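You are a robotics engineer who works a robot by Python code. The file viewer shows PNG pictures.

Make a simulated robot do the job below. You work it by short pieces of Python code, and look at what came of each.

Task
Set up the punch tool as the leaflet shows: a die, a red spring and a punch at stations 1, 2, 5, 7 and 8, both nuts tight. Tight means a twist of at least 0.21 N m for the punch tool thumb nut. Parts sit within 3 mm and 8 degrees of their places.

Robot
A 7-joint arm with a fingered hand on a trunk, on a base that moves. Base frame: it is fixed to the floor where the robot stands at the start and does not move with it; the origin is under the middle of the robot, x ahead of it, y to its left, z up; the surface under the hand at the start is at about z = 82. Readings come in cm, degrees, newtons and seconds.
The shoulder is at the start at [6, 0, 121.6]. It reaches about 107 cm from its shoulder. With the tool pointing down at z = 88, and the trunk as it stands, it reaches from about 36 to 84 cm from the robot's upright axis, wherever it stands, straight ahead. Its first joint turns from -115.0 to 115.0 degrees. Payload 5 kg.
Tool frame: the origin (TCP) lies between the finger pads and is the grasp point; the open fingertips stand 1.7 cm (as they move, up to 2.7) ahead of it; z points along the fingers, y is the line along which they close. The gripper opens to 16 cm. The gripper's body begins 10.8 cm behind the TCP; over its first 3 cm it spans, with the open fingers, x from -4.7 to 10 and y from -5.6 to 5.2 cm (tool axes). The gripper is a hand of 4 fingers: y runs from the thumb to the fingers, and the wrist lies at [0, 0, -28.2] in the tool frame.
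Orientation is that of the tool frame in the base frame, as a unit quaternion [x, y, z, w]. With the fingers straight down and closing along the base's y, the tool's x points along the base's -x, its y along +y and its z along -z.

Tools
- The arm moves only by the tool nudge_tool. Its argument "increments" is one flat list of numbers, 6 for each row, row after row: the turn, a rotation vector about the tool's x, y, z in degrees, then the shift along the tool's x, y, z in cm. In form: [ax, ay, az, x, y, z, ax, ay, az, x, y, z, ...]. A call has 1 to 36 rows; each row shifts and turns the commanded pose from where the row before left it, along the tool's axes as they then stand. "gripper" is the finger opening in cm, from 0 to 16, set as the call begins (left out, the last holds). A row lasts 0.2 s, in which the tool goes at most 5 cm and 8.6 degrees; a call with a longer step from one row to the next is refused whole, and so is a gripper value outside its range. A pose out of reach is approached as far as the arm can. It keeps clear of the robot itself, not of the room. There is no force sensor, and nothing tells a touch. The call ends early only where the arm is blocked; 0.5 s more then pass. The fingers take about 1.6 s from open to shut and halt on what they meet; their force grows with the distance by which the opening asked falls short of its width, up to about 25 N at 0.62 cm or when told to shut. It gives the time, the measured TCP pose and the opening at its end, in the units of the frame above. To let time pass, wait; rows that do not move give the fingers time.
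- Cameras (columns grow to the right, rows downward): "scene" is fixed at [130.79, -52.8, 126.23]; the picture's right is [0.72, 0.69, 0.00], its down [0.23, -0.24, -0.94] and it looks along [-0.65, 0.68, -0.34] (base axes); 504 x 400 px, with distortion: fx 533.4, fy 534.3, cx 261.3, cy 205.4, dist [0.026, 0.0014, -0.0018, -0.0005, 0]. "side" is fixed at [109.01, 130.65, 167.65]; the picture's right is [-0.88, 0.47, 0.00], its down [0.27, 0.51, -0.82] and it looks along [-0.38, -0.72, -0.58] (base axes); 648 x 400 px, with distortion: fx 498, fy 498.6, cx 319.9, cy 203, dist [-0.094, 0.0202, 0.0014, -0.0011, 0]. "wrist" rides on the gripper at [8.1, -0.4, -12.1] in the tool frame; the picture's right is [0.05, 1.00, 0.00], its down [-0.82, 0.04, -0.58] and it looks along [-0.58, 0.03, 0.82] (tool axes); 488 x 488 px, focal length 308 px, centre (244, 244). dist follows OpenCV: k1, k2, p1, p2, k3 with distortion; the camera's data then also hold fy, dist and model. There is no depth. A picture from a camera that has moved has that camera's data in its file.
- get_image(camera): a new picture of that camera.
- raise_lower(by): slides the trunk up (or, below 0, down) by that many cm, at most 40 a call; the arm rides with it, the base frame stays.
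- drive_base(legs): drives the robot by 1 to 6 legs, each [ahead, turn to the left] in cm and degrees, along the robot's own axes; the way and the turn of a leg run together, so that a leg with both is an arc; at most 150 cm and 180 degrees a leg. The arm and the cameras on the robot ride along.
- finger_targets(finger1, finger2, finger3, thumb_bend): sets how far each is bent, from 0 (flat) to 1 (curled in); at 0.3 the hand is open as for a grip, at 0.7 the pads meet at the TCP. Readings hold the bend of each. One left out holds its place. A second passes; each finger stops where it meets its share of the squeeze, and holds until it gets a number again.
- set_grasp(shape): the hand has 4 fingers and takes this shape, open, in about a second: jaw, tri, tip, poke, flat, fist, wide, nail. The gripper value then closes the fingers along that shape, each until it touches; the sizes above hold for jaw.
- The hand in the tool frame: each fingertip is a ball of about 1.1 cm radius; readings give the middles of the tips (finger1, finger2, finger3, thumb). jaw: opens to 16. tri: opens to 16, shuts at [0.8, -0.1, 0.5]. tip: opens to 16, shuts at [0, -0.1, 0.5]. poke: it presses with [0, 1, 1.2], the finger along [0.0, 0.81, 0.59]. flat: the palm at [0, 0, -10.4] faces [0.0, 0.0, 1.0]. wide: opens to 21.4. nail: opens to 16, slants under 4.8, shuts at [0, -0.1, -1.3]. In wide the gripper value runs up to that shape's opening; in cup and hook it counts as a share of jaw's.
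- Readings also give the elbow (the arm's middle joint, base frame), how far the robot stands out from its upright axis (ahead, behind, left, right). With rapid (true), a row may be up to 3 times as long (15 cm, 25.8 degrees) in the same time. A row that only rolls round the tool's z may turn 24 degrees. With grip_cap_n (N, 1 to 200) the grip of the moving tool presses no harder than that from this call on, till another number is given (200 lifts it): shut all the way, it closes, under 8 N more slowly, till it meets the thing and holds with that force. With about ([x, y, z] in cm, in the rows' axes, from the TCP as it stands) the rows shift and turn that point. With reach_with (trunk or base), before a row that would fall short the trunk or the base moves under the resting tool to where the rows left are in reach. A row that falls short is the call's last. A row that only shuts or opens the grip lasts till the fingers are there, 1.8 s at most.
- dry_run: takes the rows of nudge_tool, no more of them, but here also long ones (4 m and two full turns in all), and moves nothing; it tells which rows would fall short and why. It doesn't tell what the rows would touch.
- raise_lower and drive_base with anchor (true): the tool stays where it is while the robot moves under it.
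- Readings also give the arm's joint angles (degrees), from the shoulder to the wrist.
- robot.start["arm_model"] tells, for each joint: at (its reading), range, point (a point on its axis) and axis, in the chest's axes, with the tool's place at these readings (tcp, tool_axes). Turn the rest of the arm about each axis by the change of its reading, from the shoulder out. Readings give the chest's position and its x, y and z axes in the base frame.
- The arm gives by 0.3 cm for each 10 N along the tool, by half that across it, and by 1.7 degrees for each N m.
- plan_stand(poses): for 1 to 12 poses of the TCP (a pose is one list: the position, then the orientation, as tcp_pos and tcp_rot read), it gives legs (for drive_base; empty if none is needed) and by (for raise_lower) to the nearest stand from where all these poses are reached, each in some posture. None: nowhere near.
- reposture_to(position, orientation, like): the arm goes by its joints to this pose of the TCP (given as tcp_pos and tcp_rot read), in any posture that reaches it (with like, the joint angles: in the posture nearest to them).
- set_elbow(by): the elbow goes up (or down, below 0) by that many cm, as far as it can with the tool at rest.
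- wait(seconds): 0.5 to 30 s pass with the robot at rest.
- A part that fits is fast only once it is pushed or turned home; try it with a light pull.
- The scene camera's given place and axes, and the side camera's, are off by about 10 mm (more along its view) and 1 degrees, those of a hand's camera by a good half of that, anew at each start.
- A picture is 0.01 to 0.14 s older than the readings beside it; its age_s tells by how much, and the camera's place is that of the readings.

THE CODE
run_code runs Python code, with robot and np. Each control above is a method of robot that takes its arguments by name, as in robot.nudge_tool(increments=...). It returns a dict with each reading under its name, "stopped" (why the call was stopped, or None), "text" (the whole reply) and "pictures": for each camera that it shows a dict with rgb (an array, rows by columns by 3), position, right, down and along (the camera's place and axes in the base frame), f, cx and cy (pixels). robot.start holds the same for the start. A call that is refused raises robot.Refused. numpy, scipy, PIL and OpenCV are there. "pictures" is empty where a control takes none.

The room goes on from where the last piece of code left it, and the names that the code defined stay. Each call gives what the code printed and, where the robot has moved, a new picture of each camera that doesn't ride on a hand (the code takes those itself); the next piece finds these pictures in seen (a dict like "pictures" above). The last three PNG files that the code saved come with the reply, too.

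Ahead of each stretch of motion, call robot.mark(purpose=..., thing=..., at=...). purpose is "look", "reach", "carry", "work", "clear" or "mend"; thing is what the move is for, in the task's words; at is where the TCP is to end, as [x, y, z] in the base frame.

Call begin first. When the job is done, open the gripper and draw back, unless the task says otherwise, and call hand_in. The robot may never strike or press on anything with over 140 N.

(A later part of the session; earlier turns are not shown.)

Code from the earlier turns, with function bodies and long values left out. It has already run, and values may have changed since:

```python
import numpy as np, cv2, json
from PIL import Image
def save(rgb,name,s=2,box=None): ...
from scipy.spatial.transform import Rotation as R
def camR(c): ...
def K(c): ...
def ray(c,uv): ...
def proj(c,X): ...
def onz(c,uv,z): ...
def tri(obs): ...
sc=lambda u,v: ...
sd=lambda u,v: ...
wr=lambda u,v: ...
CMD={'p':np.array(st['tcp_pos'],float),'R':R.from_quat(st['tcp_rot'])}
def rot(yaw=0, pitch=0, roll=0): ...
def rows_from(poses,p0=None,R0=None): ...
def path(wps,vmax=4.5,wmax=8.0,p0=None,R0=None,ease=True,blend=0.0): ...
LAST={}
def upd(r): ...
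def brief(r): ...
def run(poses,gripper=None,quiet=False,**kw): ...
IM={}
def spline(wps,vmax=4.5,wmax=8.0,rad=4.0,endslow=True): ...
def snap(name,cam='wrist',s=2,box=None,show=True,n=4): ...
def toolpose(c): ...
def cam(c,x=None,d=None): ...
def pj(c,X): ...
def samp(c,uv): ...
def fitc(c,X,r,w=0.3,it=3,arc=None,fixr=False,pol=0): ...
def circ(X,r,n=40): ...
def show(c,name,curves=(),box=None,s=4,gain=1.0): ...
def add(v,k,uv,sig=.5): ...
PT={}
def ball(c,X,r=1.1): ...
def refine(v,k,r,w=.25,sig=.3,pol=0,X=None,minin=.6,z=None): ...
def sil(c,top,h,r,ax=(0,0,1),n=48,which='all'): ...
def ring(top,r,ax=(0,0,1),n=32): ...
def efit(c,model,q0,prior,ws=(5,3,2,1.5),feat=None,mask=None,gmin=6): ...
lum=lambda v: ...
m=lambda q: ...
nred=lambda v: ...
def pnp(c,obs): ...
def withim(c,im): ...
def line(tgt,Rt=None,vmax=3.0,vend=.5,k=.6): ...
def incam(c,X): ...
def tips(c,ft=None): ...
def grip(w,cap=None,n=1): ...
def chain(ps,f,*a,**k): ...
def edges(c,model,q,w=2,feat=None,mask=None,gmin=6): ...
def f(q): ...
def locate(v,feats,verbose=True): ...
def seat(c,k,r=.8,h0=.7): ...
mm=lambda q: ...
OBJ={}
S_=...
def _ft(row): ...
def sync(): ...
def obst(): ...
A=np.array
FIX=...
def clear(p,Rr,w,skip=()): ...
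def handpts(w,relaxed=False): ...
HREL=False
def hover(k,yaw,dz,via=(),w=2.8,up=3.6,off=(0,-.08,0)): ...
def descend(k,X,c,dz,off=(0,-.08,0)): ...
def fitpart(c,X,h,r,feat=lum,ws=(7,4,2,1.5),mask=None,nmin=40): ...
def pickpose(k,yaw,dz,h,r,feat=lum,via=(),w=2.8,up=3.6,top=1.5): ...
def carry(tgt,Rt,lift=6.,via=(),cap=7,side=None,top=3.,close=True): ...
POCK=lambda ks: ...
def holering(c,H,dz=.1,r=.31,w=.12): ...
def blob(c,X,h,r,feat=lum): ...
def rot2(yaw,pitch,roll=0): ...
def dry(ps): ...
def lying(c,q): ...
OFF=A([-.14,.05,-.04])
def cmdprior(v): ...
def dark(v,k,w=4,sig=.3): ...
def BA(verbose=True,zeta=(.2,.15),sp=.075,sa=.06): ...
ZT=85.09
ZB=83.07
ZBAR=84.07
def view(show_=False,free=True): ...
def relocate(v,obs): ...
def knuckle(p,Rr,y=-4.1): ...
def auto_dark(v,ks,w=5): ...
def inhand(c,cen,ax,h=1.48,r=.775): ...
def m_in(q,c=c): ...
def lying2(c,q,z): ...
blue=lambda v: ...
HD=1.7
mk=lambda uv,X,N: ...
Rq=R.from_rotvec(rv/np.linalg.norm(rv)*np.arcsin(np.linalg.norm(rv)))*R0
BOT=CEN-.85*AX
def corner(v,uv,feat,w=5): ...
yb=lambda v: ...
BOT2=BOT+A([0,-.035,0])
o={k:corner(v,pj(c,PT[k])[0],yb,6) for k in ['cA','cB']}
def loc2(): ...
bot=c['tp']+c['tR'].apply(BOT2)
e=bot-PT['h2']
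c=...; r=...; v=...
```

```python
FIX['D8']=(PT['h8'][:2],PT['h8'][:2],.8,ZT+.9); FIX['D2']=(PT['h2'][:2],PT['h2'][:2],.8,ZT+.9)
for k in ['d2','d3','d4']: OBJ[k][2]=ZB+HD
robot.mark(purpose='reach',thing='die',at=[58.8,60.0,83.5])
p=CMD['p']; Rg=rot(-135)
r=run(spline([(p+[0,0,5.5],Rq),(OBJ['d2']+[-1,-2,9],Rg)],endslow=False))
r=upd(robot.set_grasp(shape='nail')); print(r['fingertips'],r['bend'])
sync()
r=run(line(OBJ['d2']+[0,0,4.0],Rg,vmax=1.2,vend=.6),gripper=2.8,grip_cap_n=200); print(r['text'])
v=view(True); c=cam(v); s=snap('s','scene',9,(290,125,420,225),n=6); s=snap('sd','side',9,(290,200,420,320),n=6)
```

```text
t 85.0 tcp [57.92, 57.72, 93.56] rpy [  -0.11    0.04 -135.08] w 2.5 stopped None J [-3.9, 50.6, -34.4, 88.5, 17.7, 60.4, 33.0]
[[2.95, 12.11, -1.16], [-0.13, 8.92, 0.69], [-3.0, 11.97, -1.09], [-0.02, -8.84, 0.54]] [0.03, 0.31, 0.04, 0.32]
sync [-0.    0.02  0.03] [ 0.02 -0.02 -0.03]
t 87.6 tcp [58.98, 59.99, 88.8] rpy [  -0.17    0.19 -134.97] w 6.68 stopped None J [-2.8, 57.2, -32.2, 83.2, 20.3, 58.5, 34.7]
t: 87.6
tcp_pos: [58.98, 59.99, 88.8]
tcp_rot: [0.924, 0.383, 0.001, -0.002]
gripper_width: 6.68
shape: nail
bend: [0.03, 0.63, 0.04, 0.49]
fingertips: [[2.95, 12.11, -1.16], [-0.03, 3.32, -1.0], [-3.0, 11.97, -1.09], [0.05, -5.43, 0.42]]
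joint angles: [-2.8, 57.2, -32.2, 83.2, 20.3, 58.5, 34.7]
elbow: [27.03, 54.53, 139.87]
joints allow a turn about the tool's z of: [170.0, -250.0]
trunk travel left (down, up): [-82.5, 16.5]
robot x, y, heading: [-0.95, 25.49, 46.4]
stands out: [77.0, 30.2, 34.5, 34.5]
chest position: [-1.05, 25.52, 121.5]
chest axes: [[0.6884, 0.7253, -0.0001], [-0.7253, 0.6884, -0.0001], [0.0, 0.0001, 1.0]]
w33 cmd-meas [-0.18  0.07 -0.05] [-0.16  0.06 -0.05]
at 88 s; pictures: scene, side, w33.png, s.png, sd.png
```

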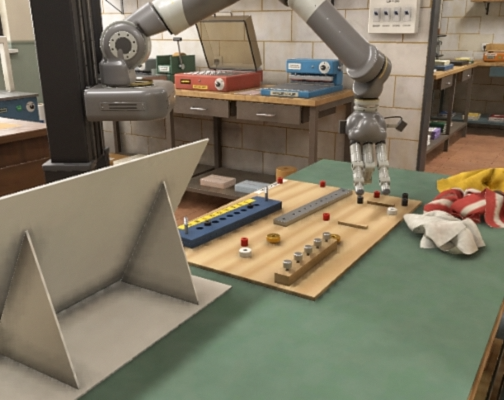

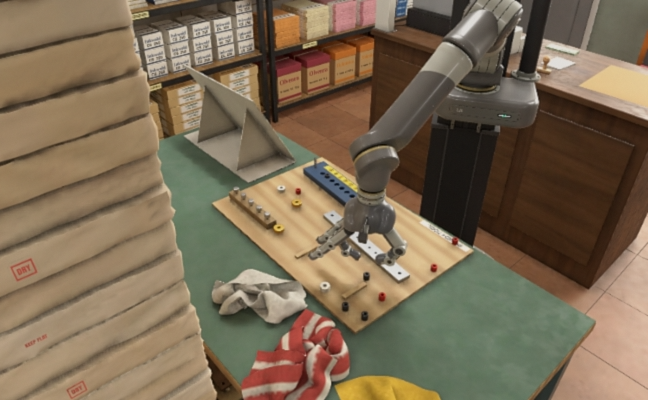

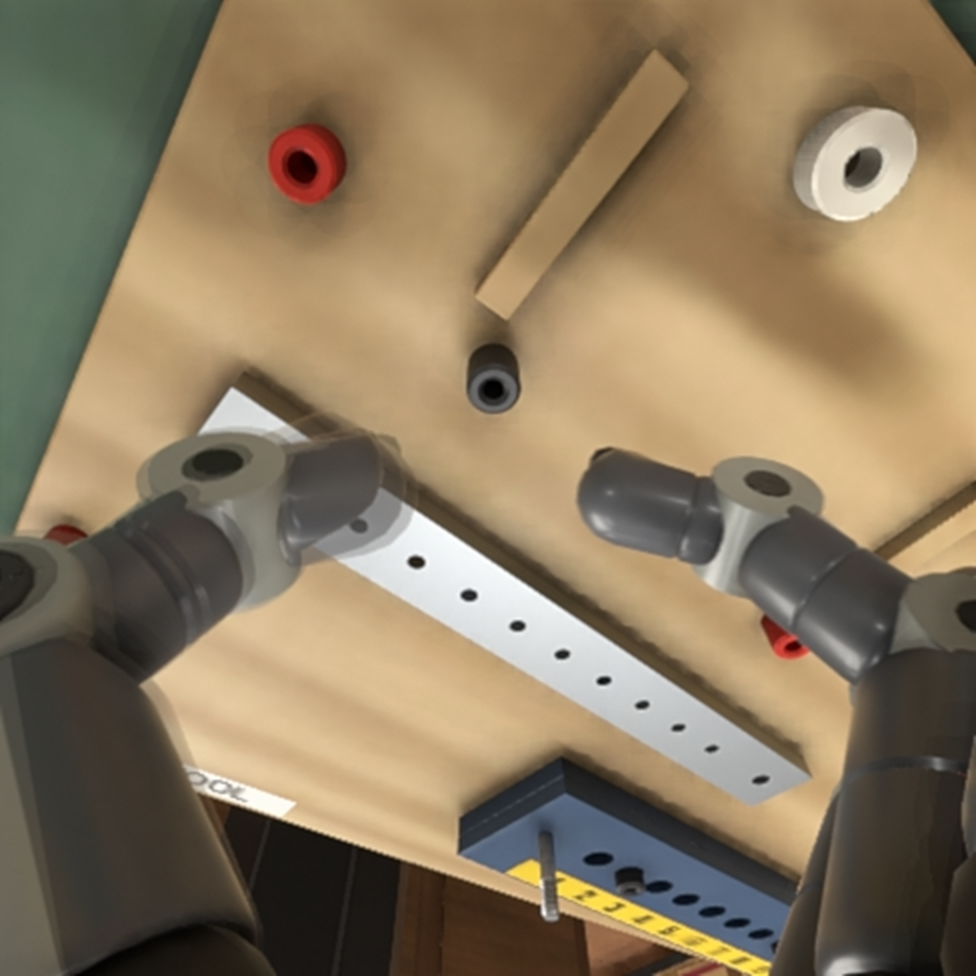

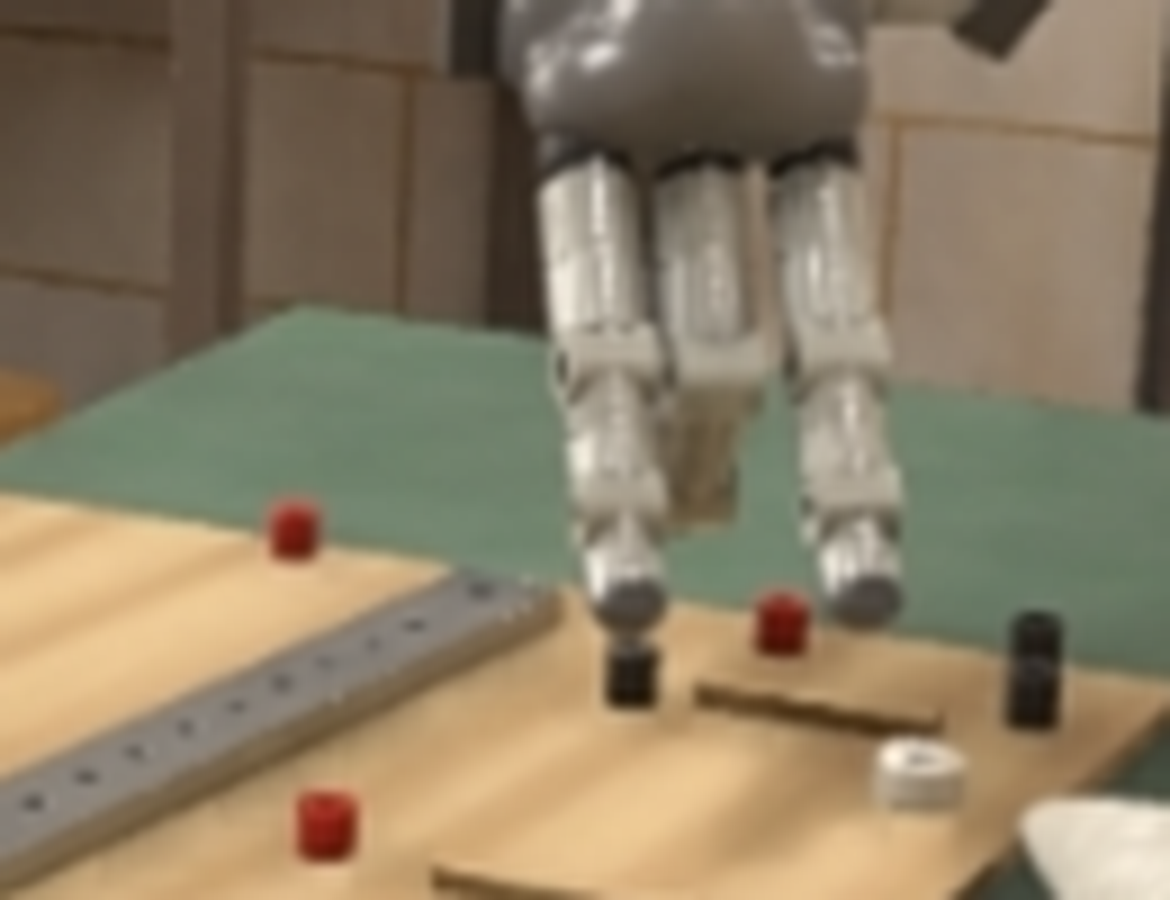

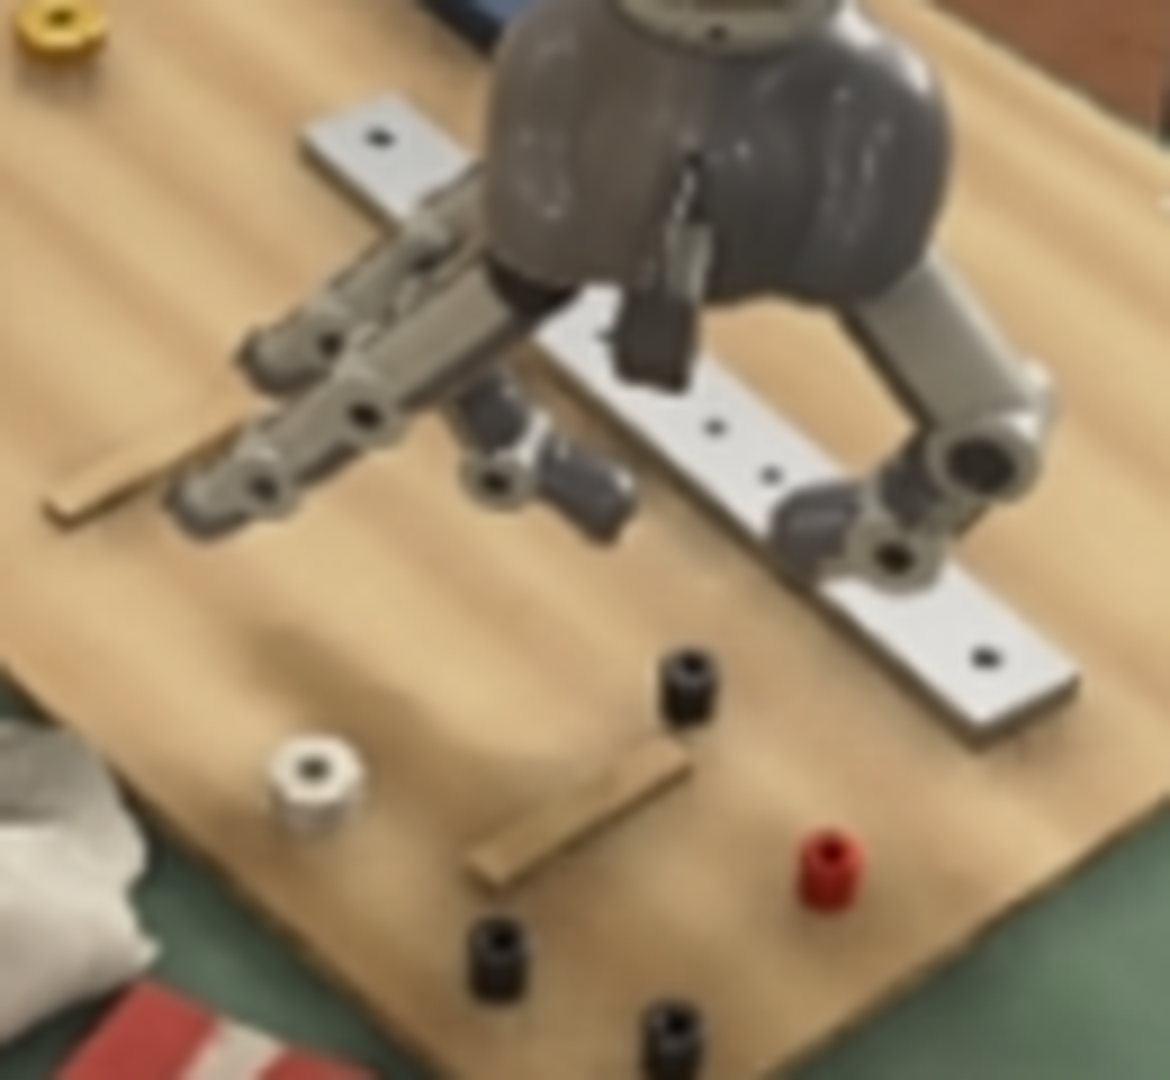

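```python
r=upd(robot.wait(seconds=.5)); brief(r); print(r['fingertips'],r['bend'])
v=view(); c=cam(v); show(c,'a.png',tips(c),(60,160,440,320),4,1.8)
s=snap('sd','side',show=False,n=8); ft=A(r['fingertips'])
show(withim(S_,s),'b.png',[ball(S_,c['tp']+c['tR'].apply(f)) for f in ft],(300,225,415,290),11,1.3);
```

```text
t 88.8 tcp [58.98, 59.98, 88.81] rpy [  -0.17    0.19 -134.97] w 2.79 stopped None J [-2.8, 57.2, -32.2, 83.2, 20.4, 58.5, 34.7]
[[2.97, 11.95, -1.01], [-0.07, 2.17, -1.2], [-3.02, 11.93, -1.03], [-0.02, -2.89, -1.4]] [0.05, 0.7, 0.05, 0.52]
w34 cmd-meas [-0.18  0.09 -0.05] [-0.15  0.06 -0.06]
at 89 s; pictures: scene, side, a.png, b.png
```

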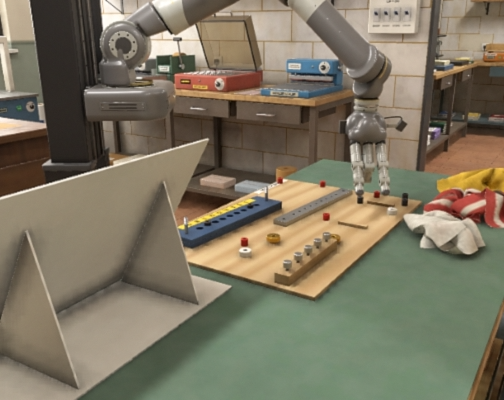

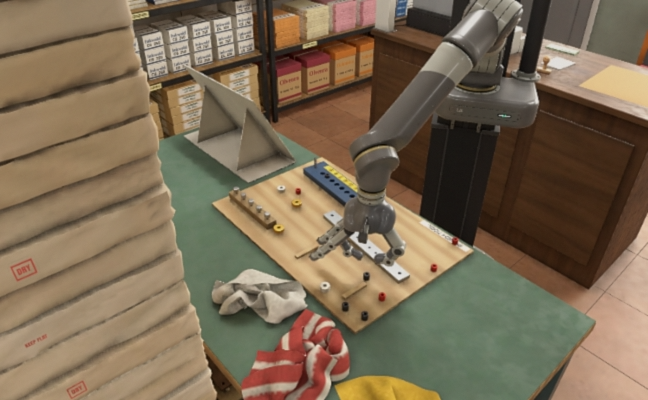

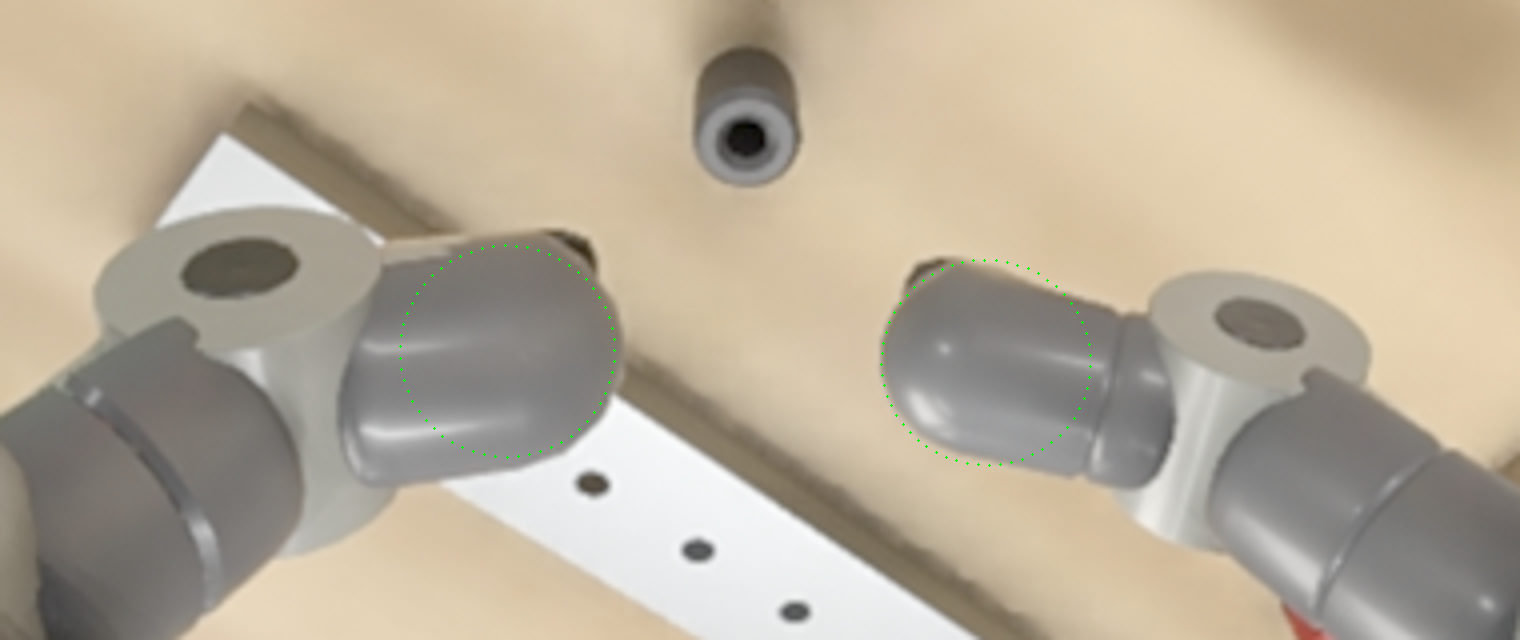

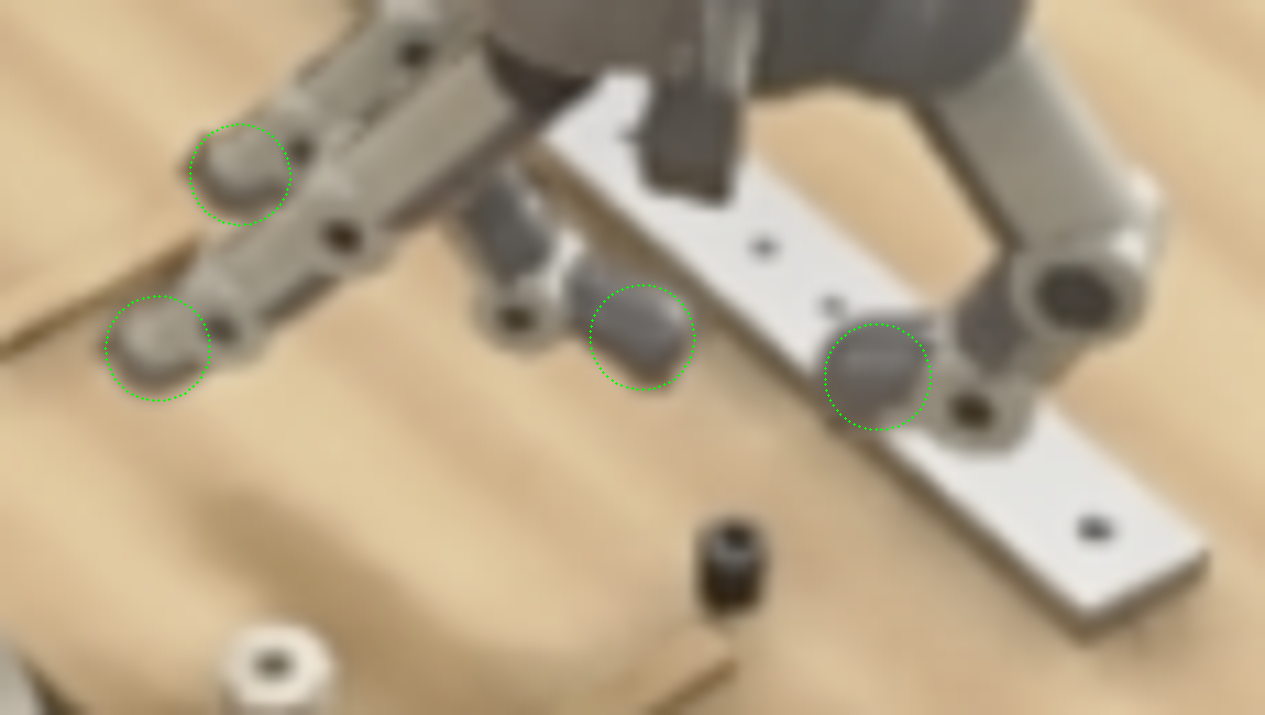

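```python
def ontoolx(c,uv,x):
    o=incam(c,c['position']); d=c['tR'].inv().apply(ray(c,uv)); return o+d*(x-o[0])/d[0]
f4=lambda u,v:(60+u/4-.5,160+v/4-.5)
c=cam('w34'); 
for n,p,xs in [('thumb disc',(240,267),(1.2,1.4,1.6)),('finger disc',(1261,323),(1.0,1.2)),('thumb nail',(590,243),(.3,.5,.7)),('finger nail',(912,270),(.3,.5,.7))]:
    print(n,[ontoolx(c,f4(*p),x) for x in xs])
g11=lambda u,v:(300+u/11-.5,225+v/11-.5)
for n,p,q in [('thumb disc',(240,267),(971,410)),('finger disc',(1261,323),(518,317))]:
    X,e=tri([(c,f4(*p)),(S_,g11(*q))]); print(n,incam(c,X),e)
show(c,'a.png',[],(170,200,330,290),9,2.0);
```

```text
thumb disc [array([ 1.2 , -5.3 , -1.88]), array([ 1.4 , -5.17, -2.19]), array([ 1.6 , -5.03, -2.5 ])]
finger disc [array([ 1.  ,  4.65, -1.83]), array([ 1.2 ,  4.47, -2.14])]
thumb nail [array([ 0.3 , -2.2 ,  0.33]), array([ 0.5 , -2.16, -0.  ]), array([ 0.7 , -2.13, -0.34])]
finger nail [array([0.3 , 1.49, 0.03]), array([ 0.5 ,  1.42, -0.29]), array([ 0.7 ,  1.35, -0.62])]
thumb disc [ 1.52 -5.09 -2.37] [array([ 0.1, -0.2]), array([ 0., -0.])]
finger disc [ 1.11  4.57 -2.09] [array([1.3, 1.3]), array([0.1, 0.3])]
at 89 s; pictures: a.png
```

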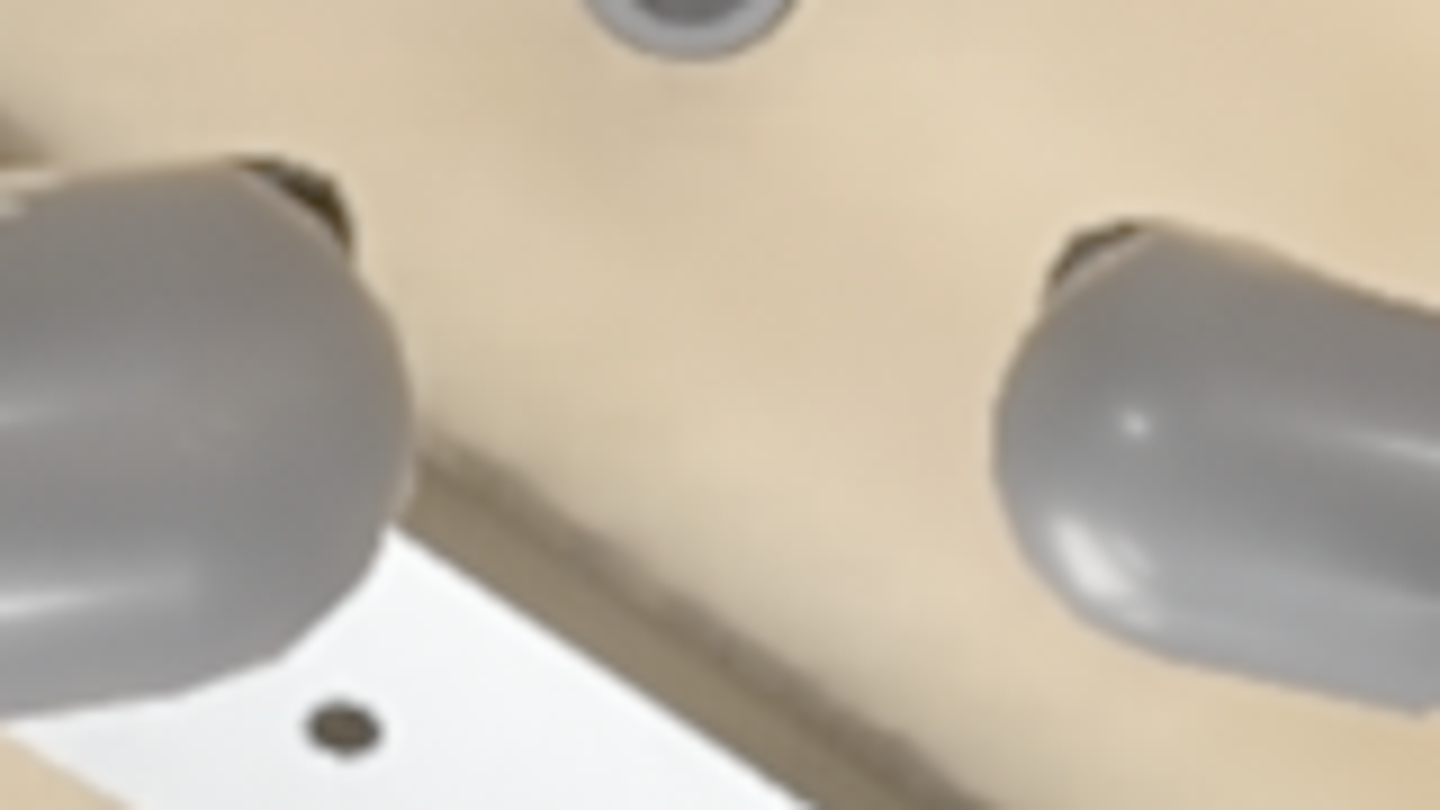

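```python
def handpts(w):
    h=(w+2.2)/2; P_=[]
    if LAST['shape']=='nail':
        L=[((0,h-.35,-1.2),(0,h+2.05,-2.1),1.15),((0,h+2.05,-2.1),(0,h+4.3,-5.5),1.3),((0,-h-.35,-1.4),(0,-h-2.6,-2.35),1.3),((-.7,-h-2.6,-2.35),(.7,-h-2.6,-2.35),1.45),((0,-h-2.6,-2.35),(0,-h-4.7,-6),1.6)]
    else:
        L=[((0,h-.15,.6),(0,h+2.1,-1.1),1.15),((0,h+2.1,-1.1),(0,h+3.5,-5),1.4),((0,-h-.15,.45),(0,-h-1.4,-2),1.45),((0,-h-1.4,-2),(0,-h-3.4,-6),1.7)]
    L+=[((x,12.5,-1.5),(x,9.4,.5) if HREL else (x,11.5,-.7),1.15) for x in (3,-3)]+[((x,12.5,-1.5),(x,8.5,-6),1.3) for x in (3,-3)]
    for a,b,r in L: P_+=[(*(A(a)+(A(b)-A(a))*t),r) for t in np.linspace(0,1,7)]
    return A(P_)
ROLL=2.5
def rn(yaw): return rot2(yaw,0,ROLL)
X=onz(c,wr(301,166),ZB+1.35); Y,rr,md,inl=fitc(c,X,.33,.15,pol=1); print('r3',Y,rr,inl); OBJ['r3'][:2]=Y[:2]
X=onz(c,wr(863,167),ZB+1.15); Y,rr,md,inl=fitc(c,X,.41,.15,pol=1); print('s1',Y,rr,inl); OBJ['s1'][:2]=Y[:2]
e1=onz(c,wr(490,308),ZB+.5); e2=onz(c,wr(672,67),ZB+.5); print('st2',e1,e2); u_=(e2-e1)/np.linalg.norm(e2-e1); FIX['st2']=((e1+.4*u_)[:2],(e2-.4*u_)[:2],.6,ZB+.5)
FIX['bar']=(A([54.4,35.0]),A([51.3,63.2]),1.9,ZBAR)
def diefit(c,X):
    Y,cv=fitpart(c,A([X[0],X[1],X[2]-.11]),1.48,.78); Y[2]=X[2]; return Y,cv
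X,cv=diefit(c,OBJ['d2']); OBJ['d2']=X
def scan(k,z,w,ys,skip=()): print(k,[(y,)+clear(A([*OBJ[k][:2],z])-rn(y).apply([0,-.25,-1.3])+[0,0,1.3],rn(y),w,[k,*skip]) for y in ys])
scan('d2',ZB,2.8,range(-165,-100,5)); scan('d4',ZB,2.8,range(-40,120,10),['d2']); scan('d3',ZB,2.8,range(-20,130,10),['d2','d4'])
```

```text
r3 [59.04 67.28 84.42] 0.34391663486886803 0.8333333333333334
s1 [68.99 58.3  84.22] 0.4321995652447131 0.9583333333333334
st2 [59.91 61.56 83.57] [66.77 62.95 83.57]
fit [58.65 60.04  0.78] 0.12 64
d2 [(-165, 0.5, 'r3'), (-160, 0.7, 'r3'), (-155, 1.0, 'r3'), (-150, 1.2, 'st2'), (-145, 0.9, 'bar'), (-140, 0.6, 'bar'), (-135, 0.4, 'bar'), (-130, 0.2, 'bar'), (-125, 0.0, 'bar'), (-120, -0.3, 's1'), (-115, -0.7, 's1'), (-110, -0.5, 's1'), (-105, -0.4, 'bar')]
d4 [(-40, -1.3, 'cl2'), (-30, -1.3, 'cl2'), (-20, 0.7, 'cl3'), (-10, 0.4, 'd3'), (0, -0.4, 'd3'), (10, -1.0, 'd3'), (20, -1.2, 'd3'), (30, -1.2, 'd3'), (40, -1.1, 'd3'), (50, -0.9, 'd3'), (60, -0.8, 'cl2'), (70, -1.5, 'cl2'), (80, -1.6, 'cl2'), (90, -1.6, 'cl2'), (100, -1.5, 'cl2'), (110, -0.9, 'cl2')]
d3 [(-20, -1.3, 'cl2'), (-10, -0.4, 'cl2'), (0, 0.2, 'st2'), (10, 0.4, 's1'), (20, 0.5, 's1'), (30, 0.8, 's1'), (40, 0.6, 'cl1'), (50, 0.3, 'cl1'), (60, -0.4, 'cl2'), (70, -1.6, 'cl2'), (80, -1.6, 'cl2'), (90, -1.6, 'cl2'), (100, -1.6, 'cl2'), (110, -1.6, 'cl2'), (120, -1.6, 'cl2')]
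at 89 s; pictures: none, as the robot has not moved
```

```python
MIDN=A([0,-.25,-1.3])
def down(k,c,Rg,hm=1.33,zs=None,first=None):
    zs=ZB if zs is None else zs
    want=A([*OBJ[k][:2],zs+hm])-Rg.apply(MIDN); d=want-c['tp']; print('want',want,'clear',clear(want,Rg,LAST['gripper_width'],[k]))
    tgt=CMD['p']+d
    if (CMD['R'].inv()*Rg).magnitude()>.03:
        ps=spline([(tgt+[0,0,3.0],Rg)],endslow=False); ps=chain(ps,line,tgt,Rg,vend=.35)
    else: ps=line(tgt,Rg,vend=.35)
    return run(ps)
Rg=rn(-148); r=down('d2',c,Rg); print(r['fingertips'])
v=view(); c=cam(v); X,cv=diefit(c,OBJ['d2']); print('tcp',c['tp'],'pinch - die',c['tp']+c['tR'].apply(MIDN)-[X[0],X[1],ZB],incam(c,X))
NB=(170,180,340,300)
show(c,'a.png',[cv]+tips(c),NB,6,1.8); s=snap('s','scene',9,(320,165,420,225),n=6)
```

```text
want [58.81 59.78 83.11] clear (1.1, 'bar')
t 90.5 tcp [58.63, 59.78, 83.01] rpy [   2.57    0.22 -147.95] w 2.79 stopped None J [-5.3, 63.7, -34.3, 82.9, 26.5, 53.5, 47.9]
[[3.06, 12.29, -1.25], [0.01, 2.38, -1.19], [-3.04, 12.25, -1.27], [-0.03, -2.72, -1.41]]
w35 cmd-meas [-0.01  0.11  0.11] [-0.05  0.03  0.04]
fit [58.84 60.17  0.78] 0.12 64
tcp [58.74 59.77 83.05] pinch - die [-0.26 -0.14  1.27] [ 0.29 -0.21 -1.73]
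at 91 s; pictures: scene, side, a.png, s.png
```

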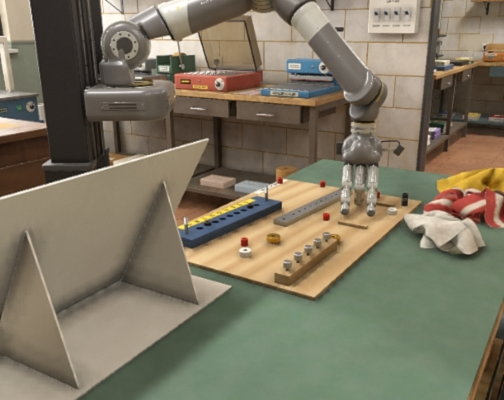

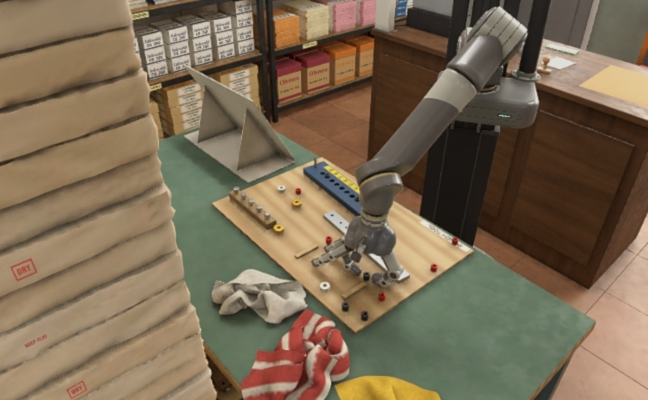

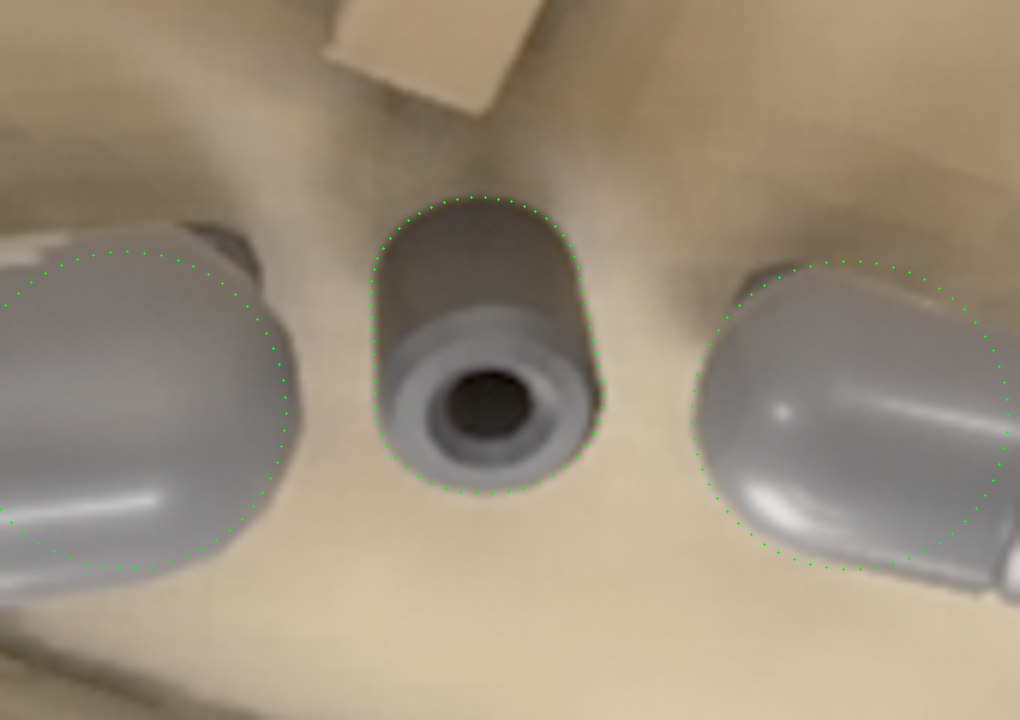

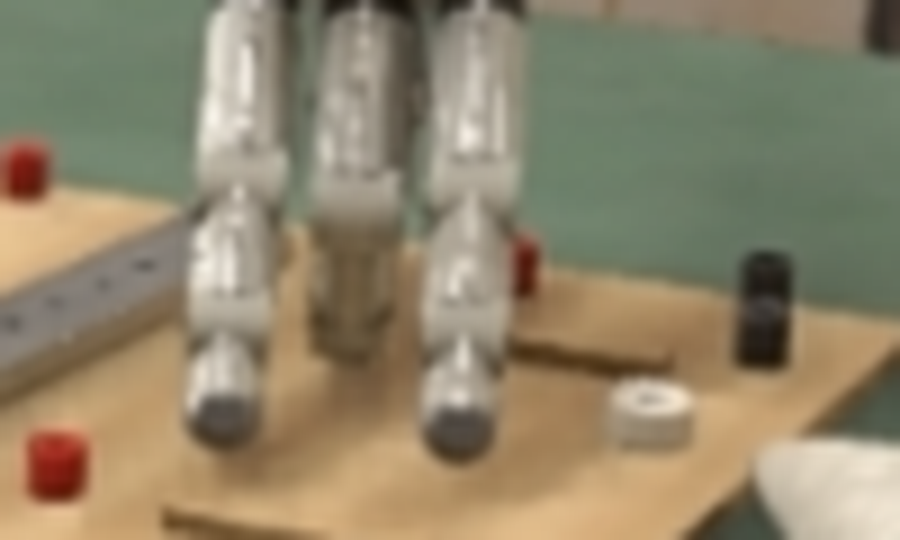

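```python
def centre(c,X,tol=.1):
    e=A([X[0],X[1],0])-(c['tp']+c['tR'].apply(MIDN)); e[2]=0; xt=c['tR'].apply([1,0,0]); ex=e@xt; ey=np.linalg.norm(e-ex*xt)
    if abs(ex)>tol or ey>2.5*tol:
        run([(CMD['p']+.9*e,CMD['R'])]*2); return True
    return False
centre(c,X); v=view(); c=cam(v); X,cv=diefit(c,X); H0=incam(c,X); print('tcp',c['tp'],'pinch - die',c['tp']+c['tR'].apply(MIDN)-[X[0],X[1],ZB],H0); VG=v
a=show(c,None,[cv],(205,195,305,280),6,1.8)
assert abs(H0[0])<.15
r=grip(0,5); print(r['fingertips'],r['bend'])
if 1.0<r['gripper_width']<1.7:
    p=CMD['p']; r=run([(p+[0,0,z],Rg) for z in (.6,1.4,2.6,4)]); print(r['fingertips'],r['bend'])
v=view(); c=cam(v); UP=cam(VG)['tR'].inv().apply([0,0,1])
Image.fromarray(np.hstack([a,show(c,None,[inhand(c,H0-.85*UP,UP,1.48,.78)[0]],(205,195,305,280),6,1.8)])).save('a.png')
```

```text
t 91.2 tcp [58.69, 59.86, 83.02] rpy [   2.57    0.22 -147.95] w 2.79 stopped None J [-5.3, 63.9, -34.3, 82.4, 26.3, 53.8, 48.0]
w36 cmd-meas [0.11 0.15 0.11] [-0.09  0.06 -0.15]
fit [58.87 60.14  0.78] 0.13 64
tcp [58.93 59.88 83.05] pinch - die [-0.11 -0.01  1.27] [ 0.1  -0.18 -1.73]
t 92.7 tcp [58.7, 59.88, 83.02] rpy [   2.57    0.22 -147.95] w 1.22 stopped None J [-5.3, 63.9, -34.3, 82.4, 26.3, 53.8, 48.0]
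[[3.0, 11.34, -0.5], [-0.02, 1.46, -1.23], [-3.01, 11.33, -0.55], [-0.03, -1.98, -1.34]] [0.1, 0.73, 0.12, 0.57]
t 94.0 tcp [58.87, 59.97, 87.11] rpy [   2.57    0.22 -147.95] w 1.19 stopped None J [-6.3, 60.0, -36.0, 83.5, 23.4, 57.1, 47.9]
[[2.99, 10.05, 0.22], [-0.02, 1.46, -1.23], [-2.94, 9.93, 0.15], [-0.03, -1.98, -1.34]] [0.22, 0.73, 0.23, 0.57]
w37 cmd-meas [-0.21 -0.01 -0.06] [-0.03  0.19 -0.11]
at 94 s; pictures: scene, side, a.png
```

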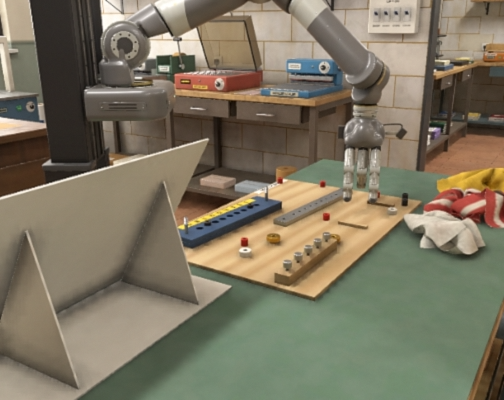

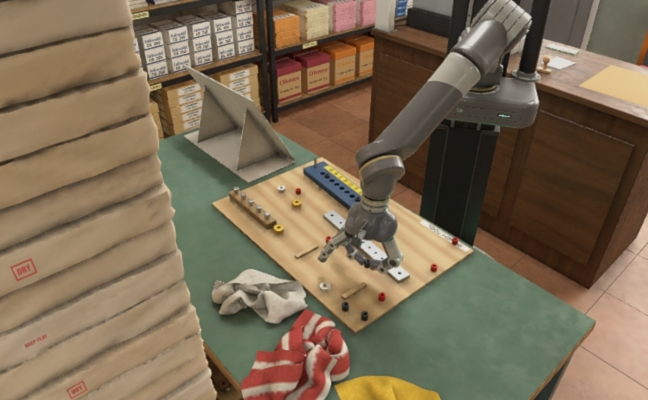

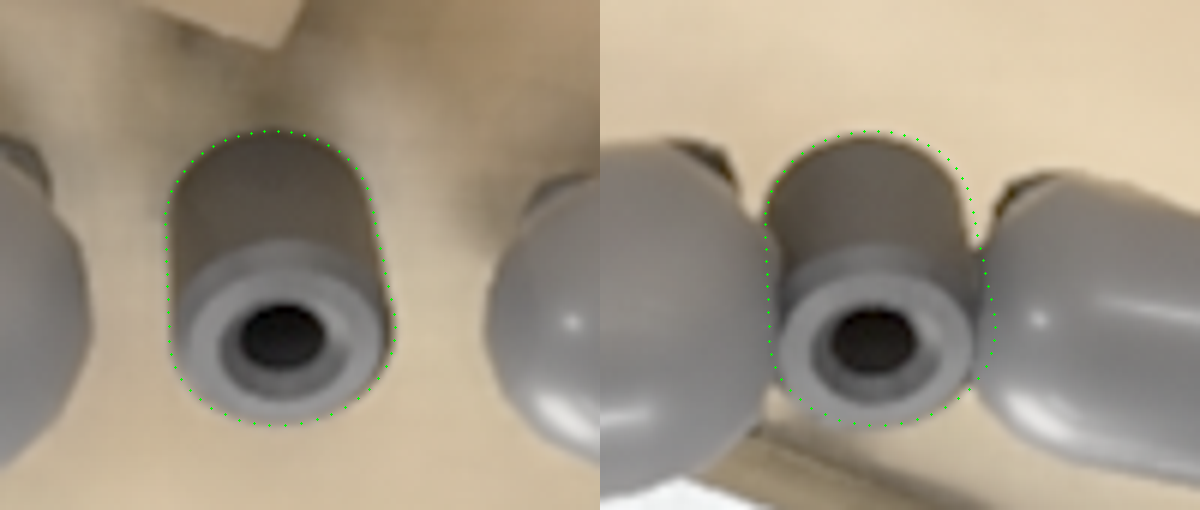

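```python
def held_update(vg,v,H0,dz=.15,r=.31,w=.13):
    a=holering(cam(vg),H0,dz,r,w); b=holering(cam(v),H0,dz,r,w); print('ring',a,b)
    assert b[2]>.55 and abs(a[1]-b[1])<.04
    return H0+b[0]-a[0]
H=held_update(VG,'w37',H0); BOT=H-HD*UP; del OBJ['d2']
HREL=True
for k in ['h7','h5','h1']: print(k,[(y,)+clear(PT[k]-rn(y).apply(BOT),rn(y),1.3,['base']) for y in range(-115,-55,5)])
HREL=False
def upright(yaw,UP):
    R0=rn(yaw); a=R0.apply(UP); rv=np.cross(a,[0,0,1]); return R.from_rotvec(rv)*R0
def bring(X,Rq,BOT,gap=.7,via=(),top=2.8,side=(0,0,0),lift=None):
    tgt=A(X)+[0,0,gap]-Rq.apply(BOT)+OFF; p=CMD['p']
    ps=spline(([(p+[0,0,lift],CMD['R'])] if lift else [])+list(via)+[(tgt+[0,0,top]+A(side),Rq),(tgt,Rq)],rad=2.5)
    return run(ps)
Rq=upright(-97,UP)
robot.mark(purpose='carry',thing='die',at=[float(x) for x in PT['h7']-Rq.apply(BOT)])
r=bring(PT['h7'],Rq,BOT,via=[((53,42,92),rn(-115))],side=(.5,1.5,1)); print(r['fingertips'])
def pocketview(k,free):
    v=view(); c=locate(v,POCK(free)+[('sR',.3,-1),('wh2',.42,1),('red5',.34,1)]); H_=held_update(VG,v,H0); B=H_-HD*UP
    e=c['tp']+c['tR'].apply(B)-PT[k]; print('foot from pocket',e,'tcp',c['tp'])
    return c,e,show(c,None,[inhand(c,H_-.85*UP,UP,1.48,.78)[0]]+[circ(PT['h%d'%i],.825) for i in range(1,10)],(180,90,330,300),4,2.2)
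c,e,a=pocketview('h7',(3,4,5,6,9)); Image.fromarray(a).save('a.png')
```

```text
ring (array([ 0.06, -0.18, -1.73]), np.float64(0.305), 0.86) (array([ 0.03, -0.25, -1.73]), np.float64(0.315), 0.82)
h7 [(-115, -0.6, 'r5'), (-110, -0.5, 'r5'), (-105, 0.0, 'r5'), (-100, 0.6, 'D8'), (-95, 0.7, 'D8'), (-90, 0.1, 'r5'), (-85, -0.5, 'r5'), (-80, -0.6, 'r5'), (-75, -0.5, 'r5'), (-70, 0.2, 'r5'), (-65, 0.5, 'D8'), (-60, 0.3, 'D8')]
h5 [(-115, 1.2, 'n1'), (-110, 0.7, 'r5'), (-105, 0.5, 'r5'), (-100, 0.6, 'r5'), (-95, 1.0, 'r5'), (-90, 1.6, 'n1'), (-85, 1.2, 'n1'), (-80, 0.9, 'n1'), (-75, 0.8, 'bar'), (-70, 0.2, 'bar'), (-65, -0.1, 'bar'), (-60, -0.2, 'bar')]
h1 [(-115, -0.2, 'bar'), (-110, -0.2, 'bar'), (-105, -0.2, 'bar'), (-100, -0.2, 'bar'), (-95, -0.2, 'bar'), (-90, -0.2, 'bar'), (-85, -0.2, 'bar'), (-80, -0.2, 'bar'), (-75, -0.2, 'bar'), (-70, -0.2, 'bar'), (-65, -0.2, 'bar'), (-60, -0.2, 'bar')]
t 96.9 tcp [46.64, 21.12, 85.67] rpy [  2.28  -0.02 -97.06] w 1.15 stopped None J [45.7, 38.5, -13.6, 123.5, 22.3, 21.4, -34.4]
[[2.99, 10.05, 0.22], [-0.02, 1.46, -1.23], [-2.94, 9.93, 0.15], [-0.03, -1.98, -1.34]]
w38 cmd-meas [-0.08 -0.15  0.07] [ 0.14 -0.17 -0.02]
locate ['h4', 'h5', 'h6', 'h9', 'sR', 'red5'] [ 0.02 -0.05  0.12 -0.04 -0.02 -0.12] res 0.32
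ring (array([ 0.06, -0.18, -1.73]), np.float64(0.305), 0.86) (array([ 0.03, -0.23, -1.73]), np.float64(0.317), 0.85)
foot from pocket [-0.02  0.15  0.71] tcp [46.78 21.07 85.78]
at 97 s; pictures: scene, side, a.png
```

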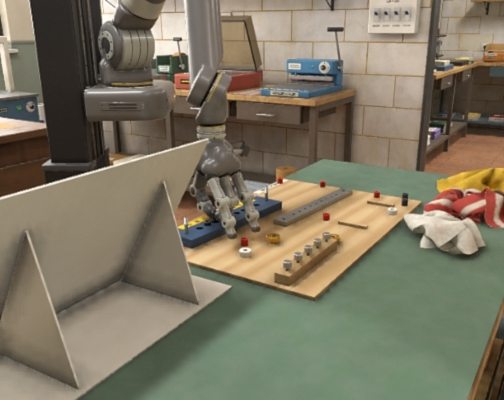

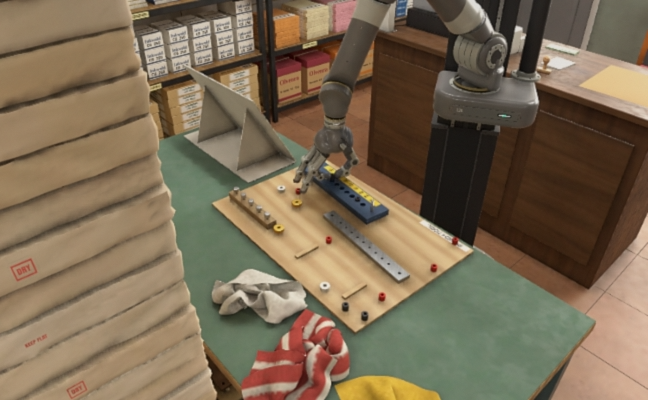

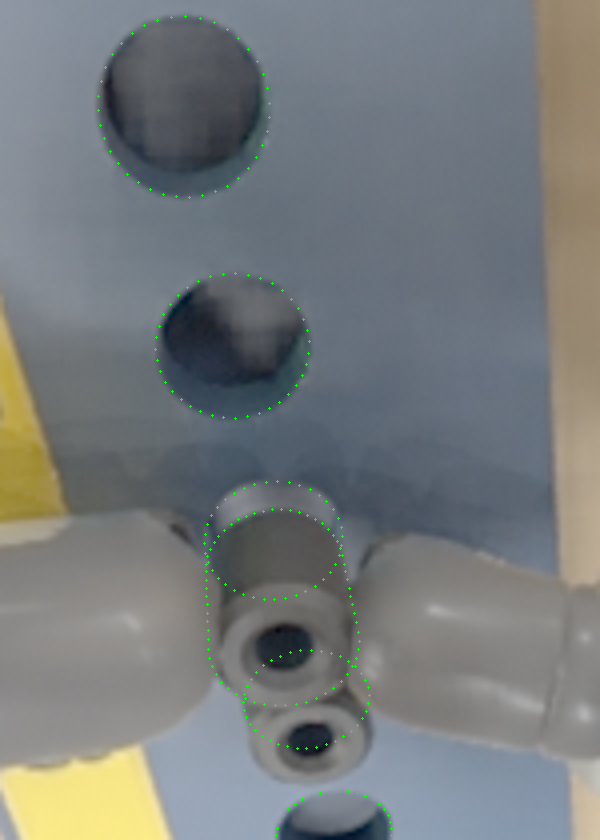

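```python
def lower(e,gap=0.):
    p=CMD['p']-e+[0,0,gap]; h=e[2]-gap
    return run([(p+[0,0,h*.45],CMD['R']),(p+[0,0,h*.15],CMD['R']),(p,CMD['R'])])
def dropin(k,free,e,tol=.1):
    lower(e,.02); c,e,a=pocketview(k,free)
    if np.linalg.norm(e[:2])>tol:
        run([(CMD['p']-A([e[0],e[1],0])*.85,CMD['R'])]*2); c,e,a=pocketview(k,free)
    if np.linalg.norm(e[:2])>tol: Image.fromarray(a).save('a.png'); raise RuntimeError('off')
    robot.mark(purpose='clear',thing='die',at=[float(x) for x in CMD['p']])
    r=grip(2.6); print(r['fingertips'])
    v=view(); c=locate(v,POCK(free)); print('seat',seat(c,k,h0=.85))
    Image.fromarray(np.hstack([a,show(c,None,[circ(PT[k],.825)],(180,90,330,300),4,2.2)])).save('a.png')
    FIX['D'+k[1]]=(PT[k][:2],PT[k][:2],.8,ZT+.9)
dropin('h7',(3,4,5,6,9),e)
```

```text
t 97.6 tcp [46.75, 20.93, 85.08] rpy [  2.28  -0.02 -97.06] w 1.15 stopped None J [46.6, 39.4, -12.9, 123.1, 22.8, 20.6, -34.8]
w39 cmd-meas [-0.07  0.03 -0.19] [ 0.18 -0.13  0.06]
locate ['h4', 'h5', 'h6', 'h9', 'sR', 'red5'] [ 0.03  0.02 -0.07 -0.04 -0.01 -0.08] res 0.33
ring (array([ 0.06, -0.18, -1.73]), np.float64(0.305), 0.86) (array([ 0.03, -0.23, -1.73]), np.float64(0.316), 0.86)
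foot from pocket [ 0.01 -0.12  0.08] tcp [46.8  20.81 85.15]
t 98.1 tcp [46.77, 20.95, 85.04] rpy [  2.28  -0.02 -97.06] w 1.15 stopped None J [46.6, 39.4, -12.9, 123.1, 22.8, 20.6, -34.7]
w40 cmd-meas [-0.1   0.11 -0.15] [ 0.2  -0.12  0.06]
locate ['h4', 'h5', 'h6', 'h9', 'sR', 'red5'] [ 0.03  0.02 -0.07 -0.04 -0.   -0.07] res 0.39
ring (array([ 0.06, -0.18, -1.73]), np.float64(0.305), 0.86) (array([ 0.03, -0.23, -1.73]), np.float64(0.316), 0.86)
foot from pocket [ 0.03 -0.1   0.05] tcp [46.82 20.83 85.12]
t 99.5 tcp [46.77, 20.94, 85.05] rpy [  2.28  -0.02 -97.06] w 2.63 stopped None J [46.6, 39.4, -12.9, 123.1, 22.8, 20.6, -34.7]
[[3.05, 12.44, -1.41], [0.02, 2.29, -1.25], [-2.96, 12.42, -1.32], [-0.06, -2.6, -1.44]]
w41 cmd-meas [-0.1   0.12 -0.16] [ 0.2  -0.1   0.07]
locate ['h4', 'h5', 'h6', 'h9'] [ 0.03  0.02 -0.08 -0.02 -0.   -0.08] res 0.32
seat (np.float64(0.8137193788098216), np.float64(0.01856326098095764), np.float64(0.33518622000389264), 0.7638888888888888)
at 100 s; pictures: scene, side, a.png
```

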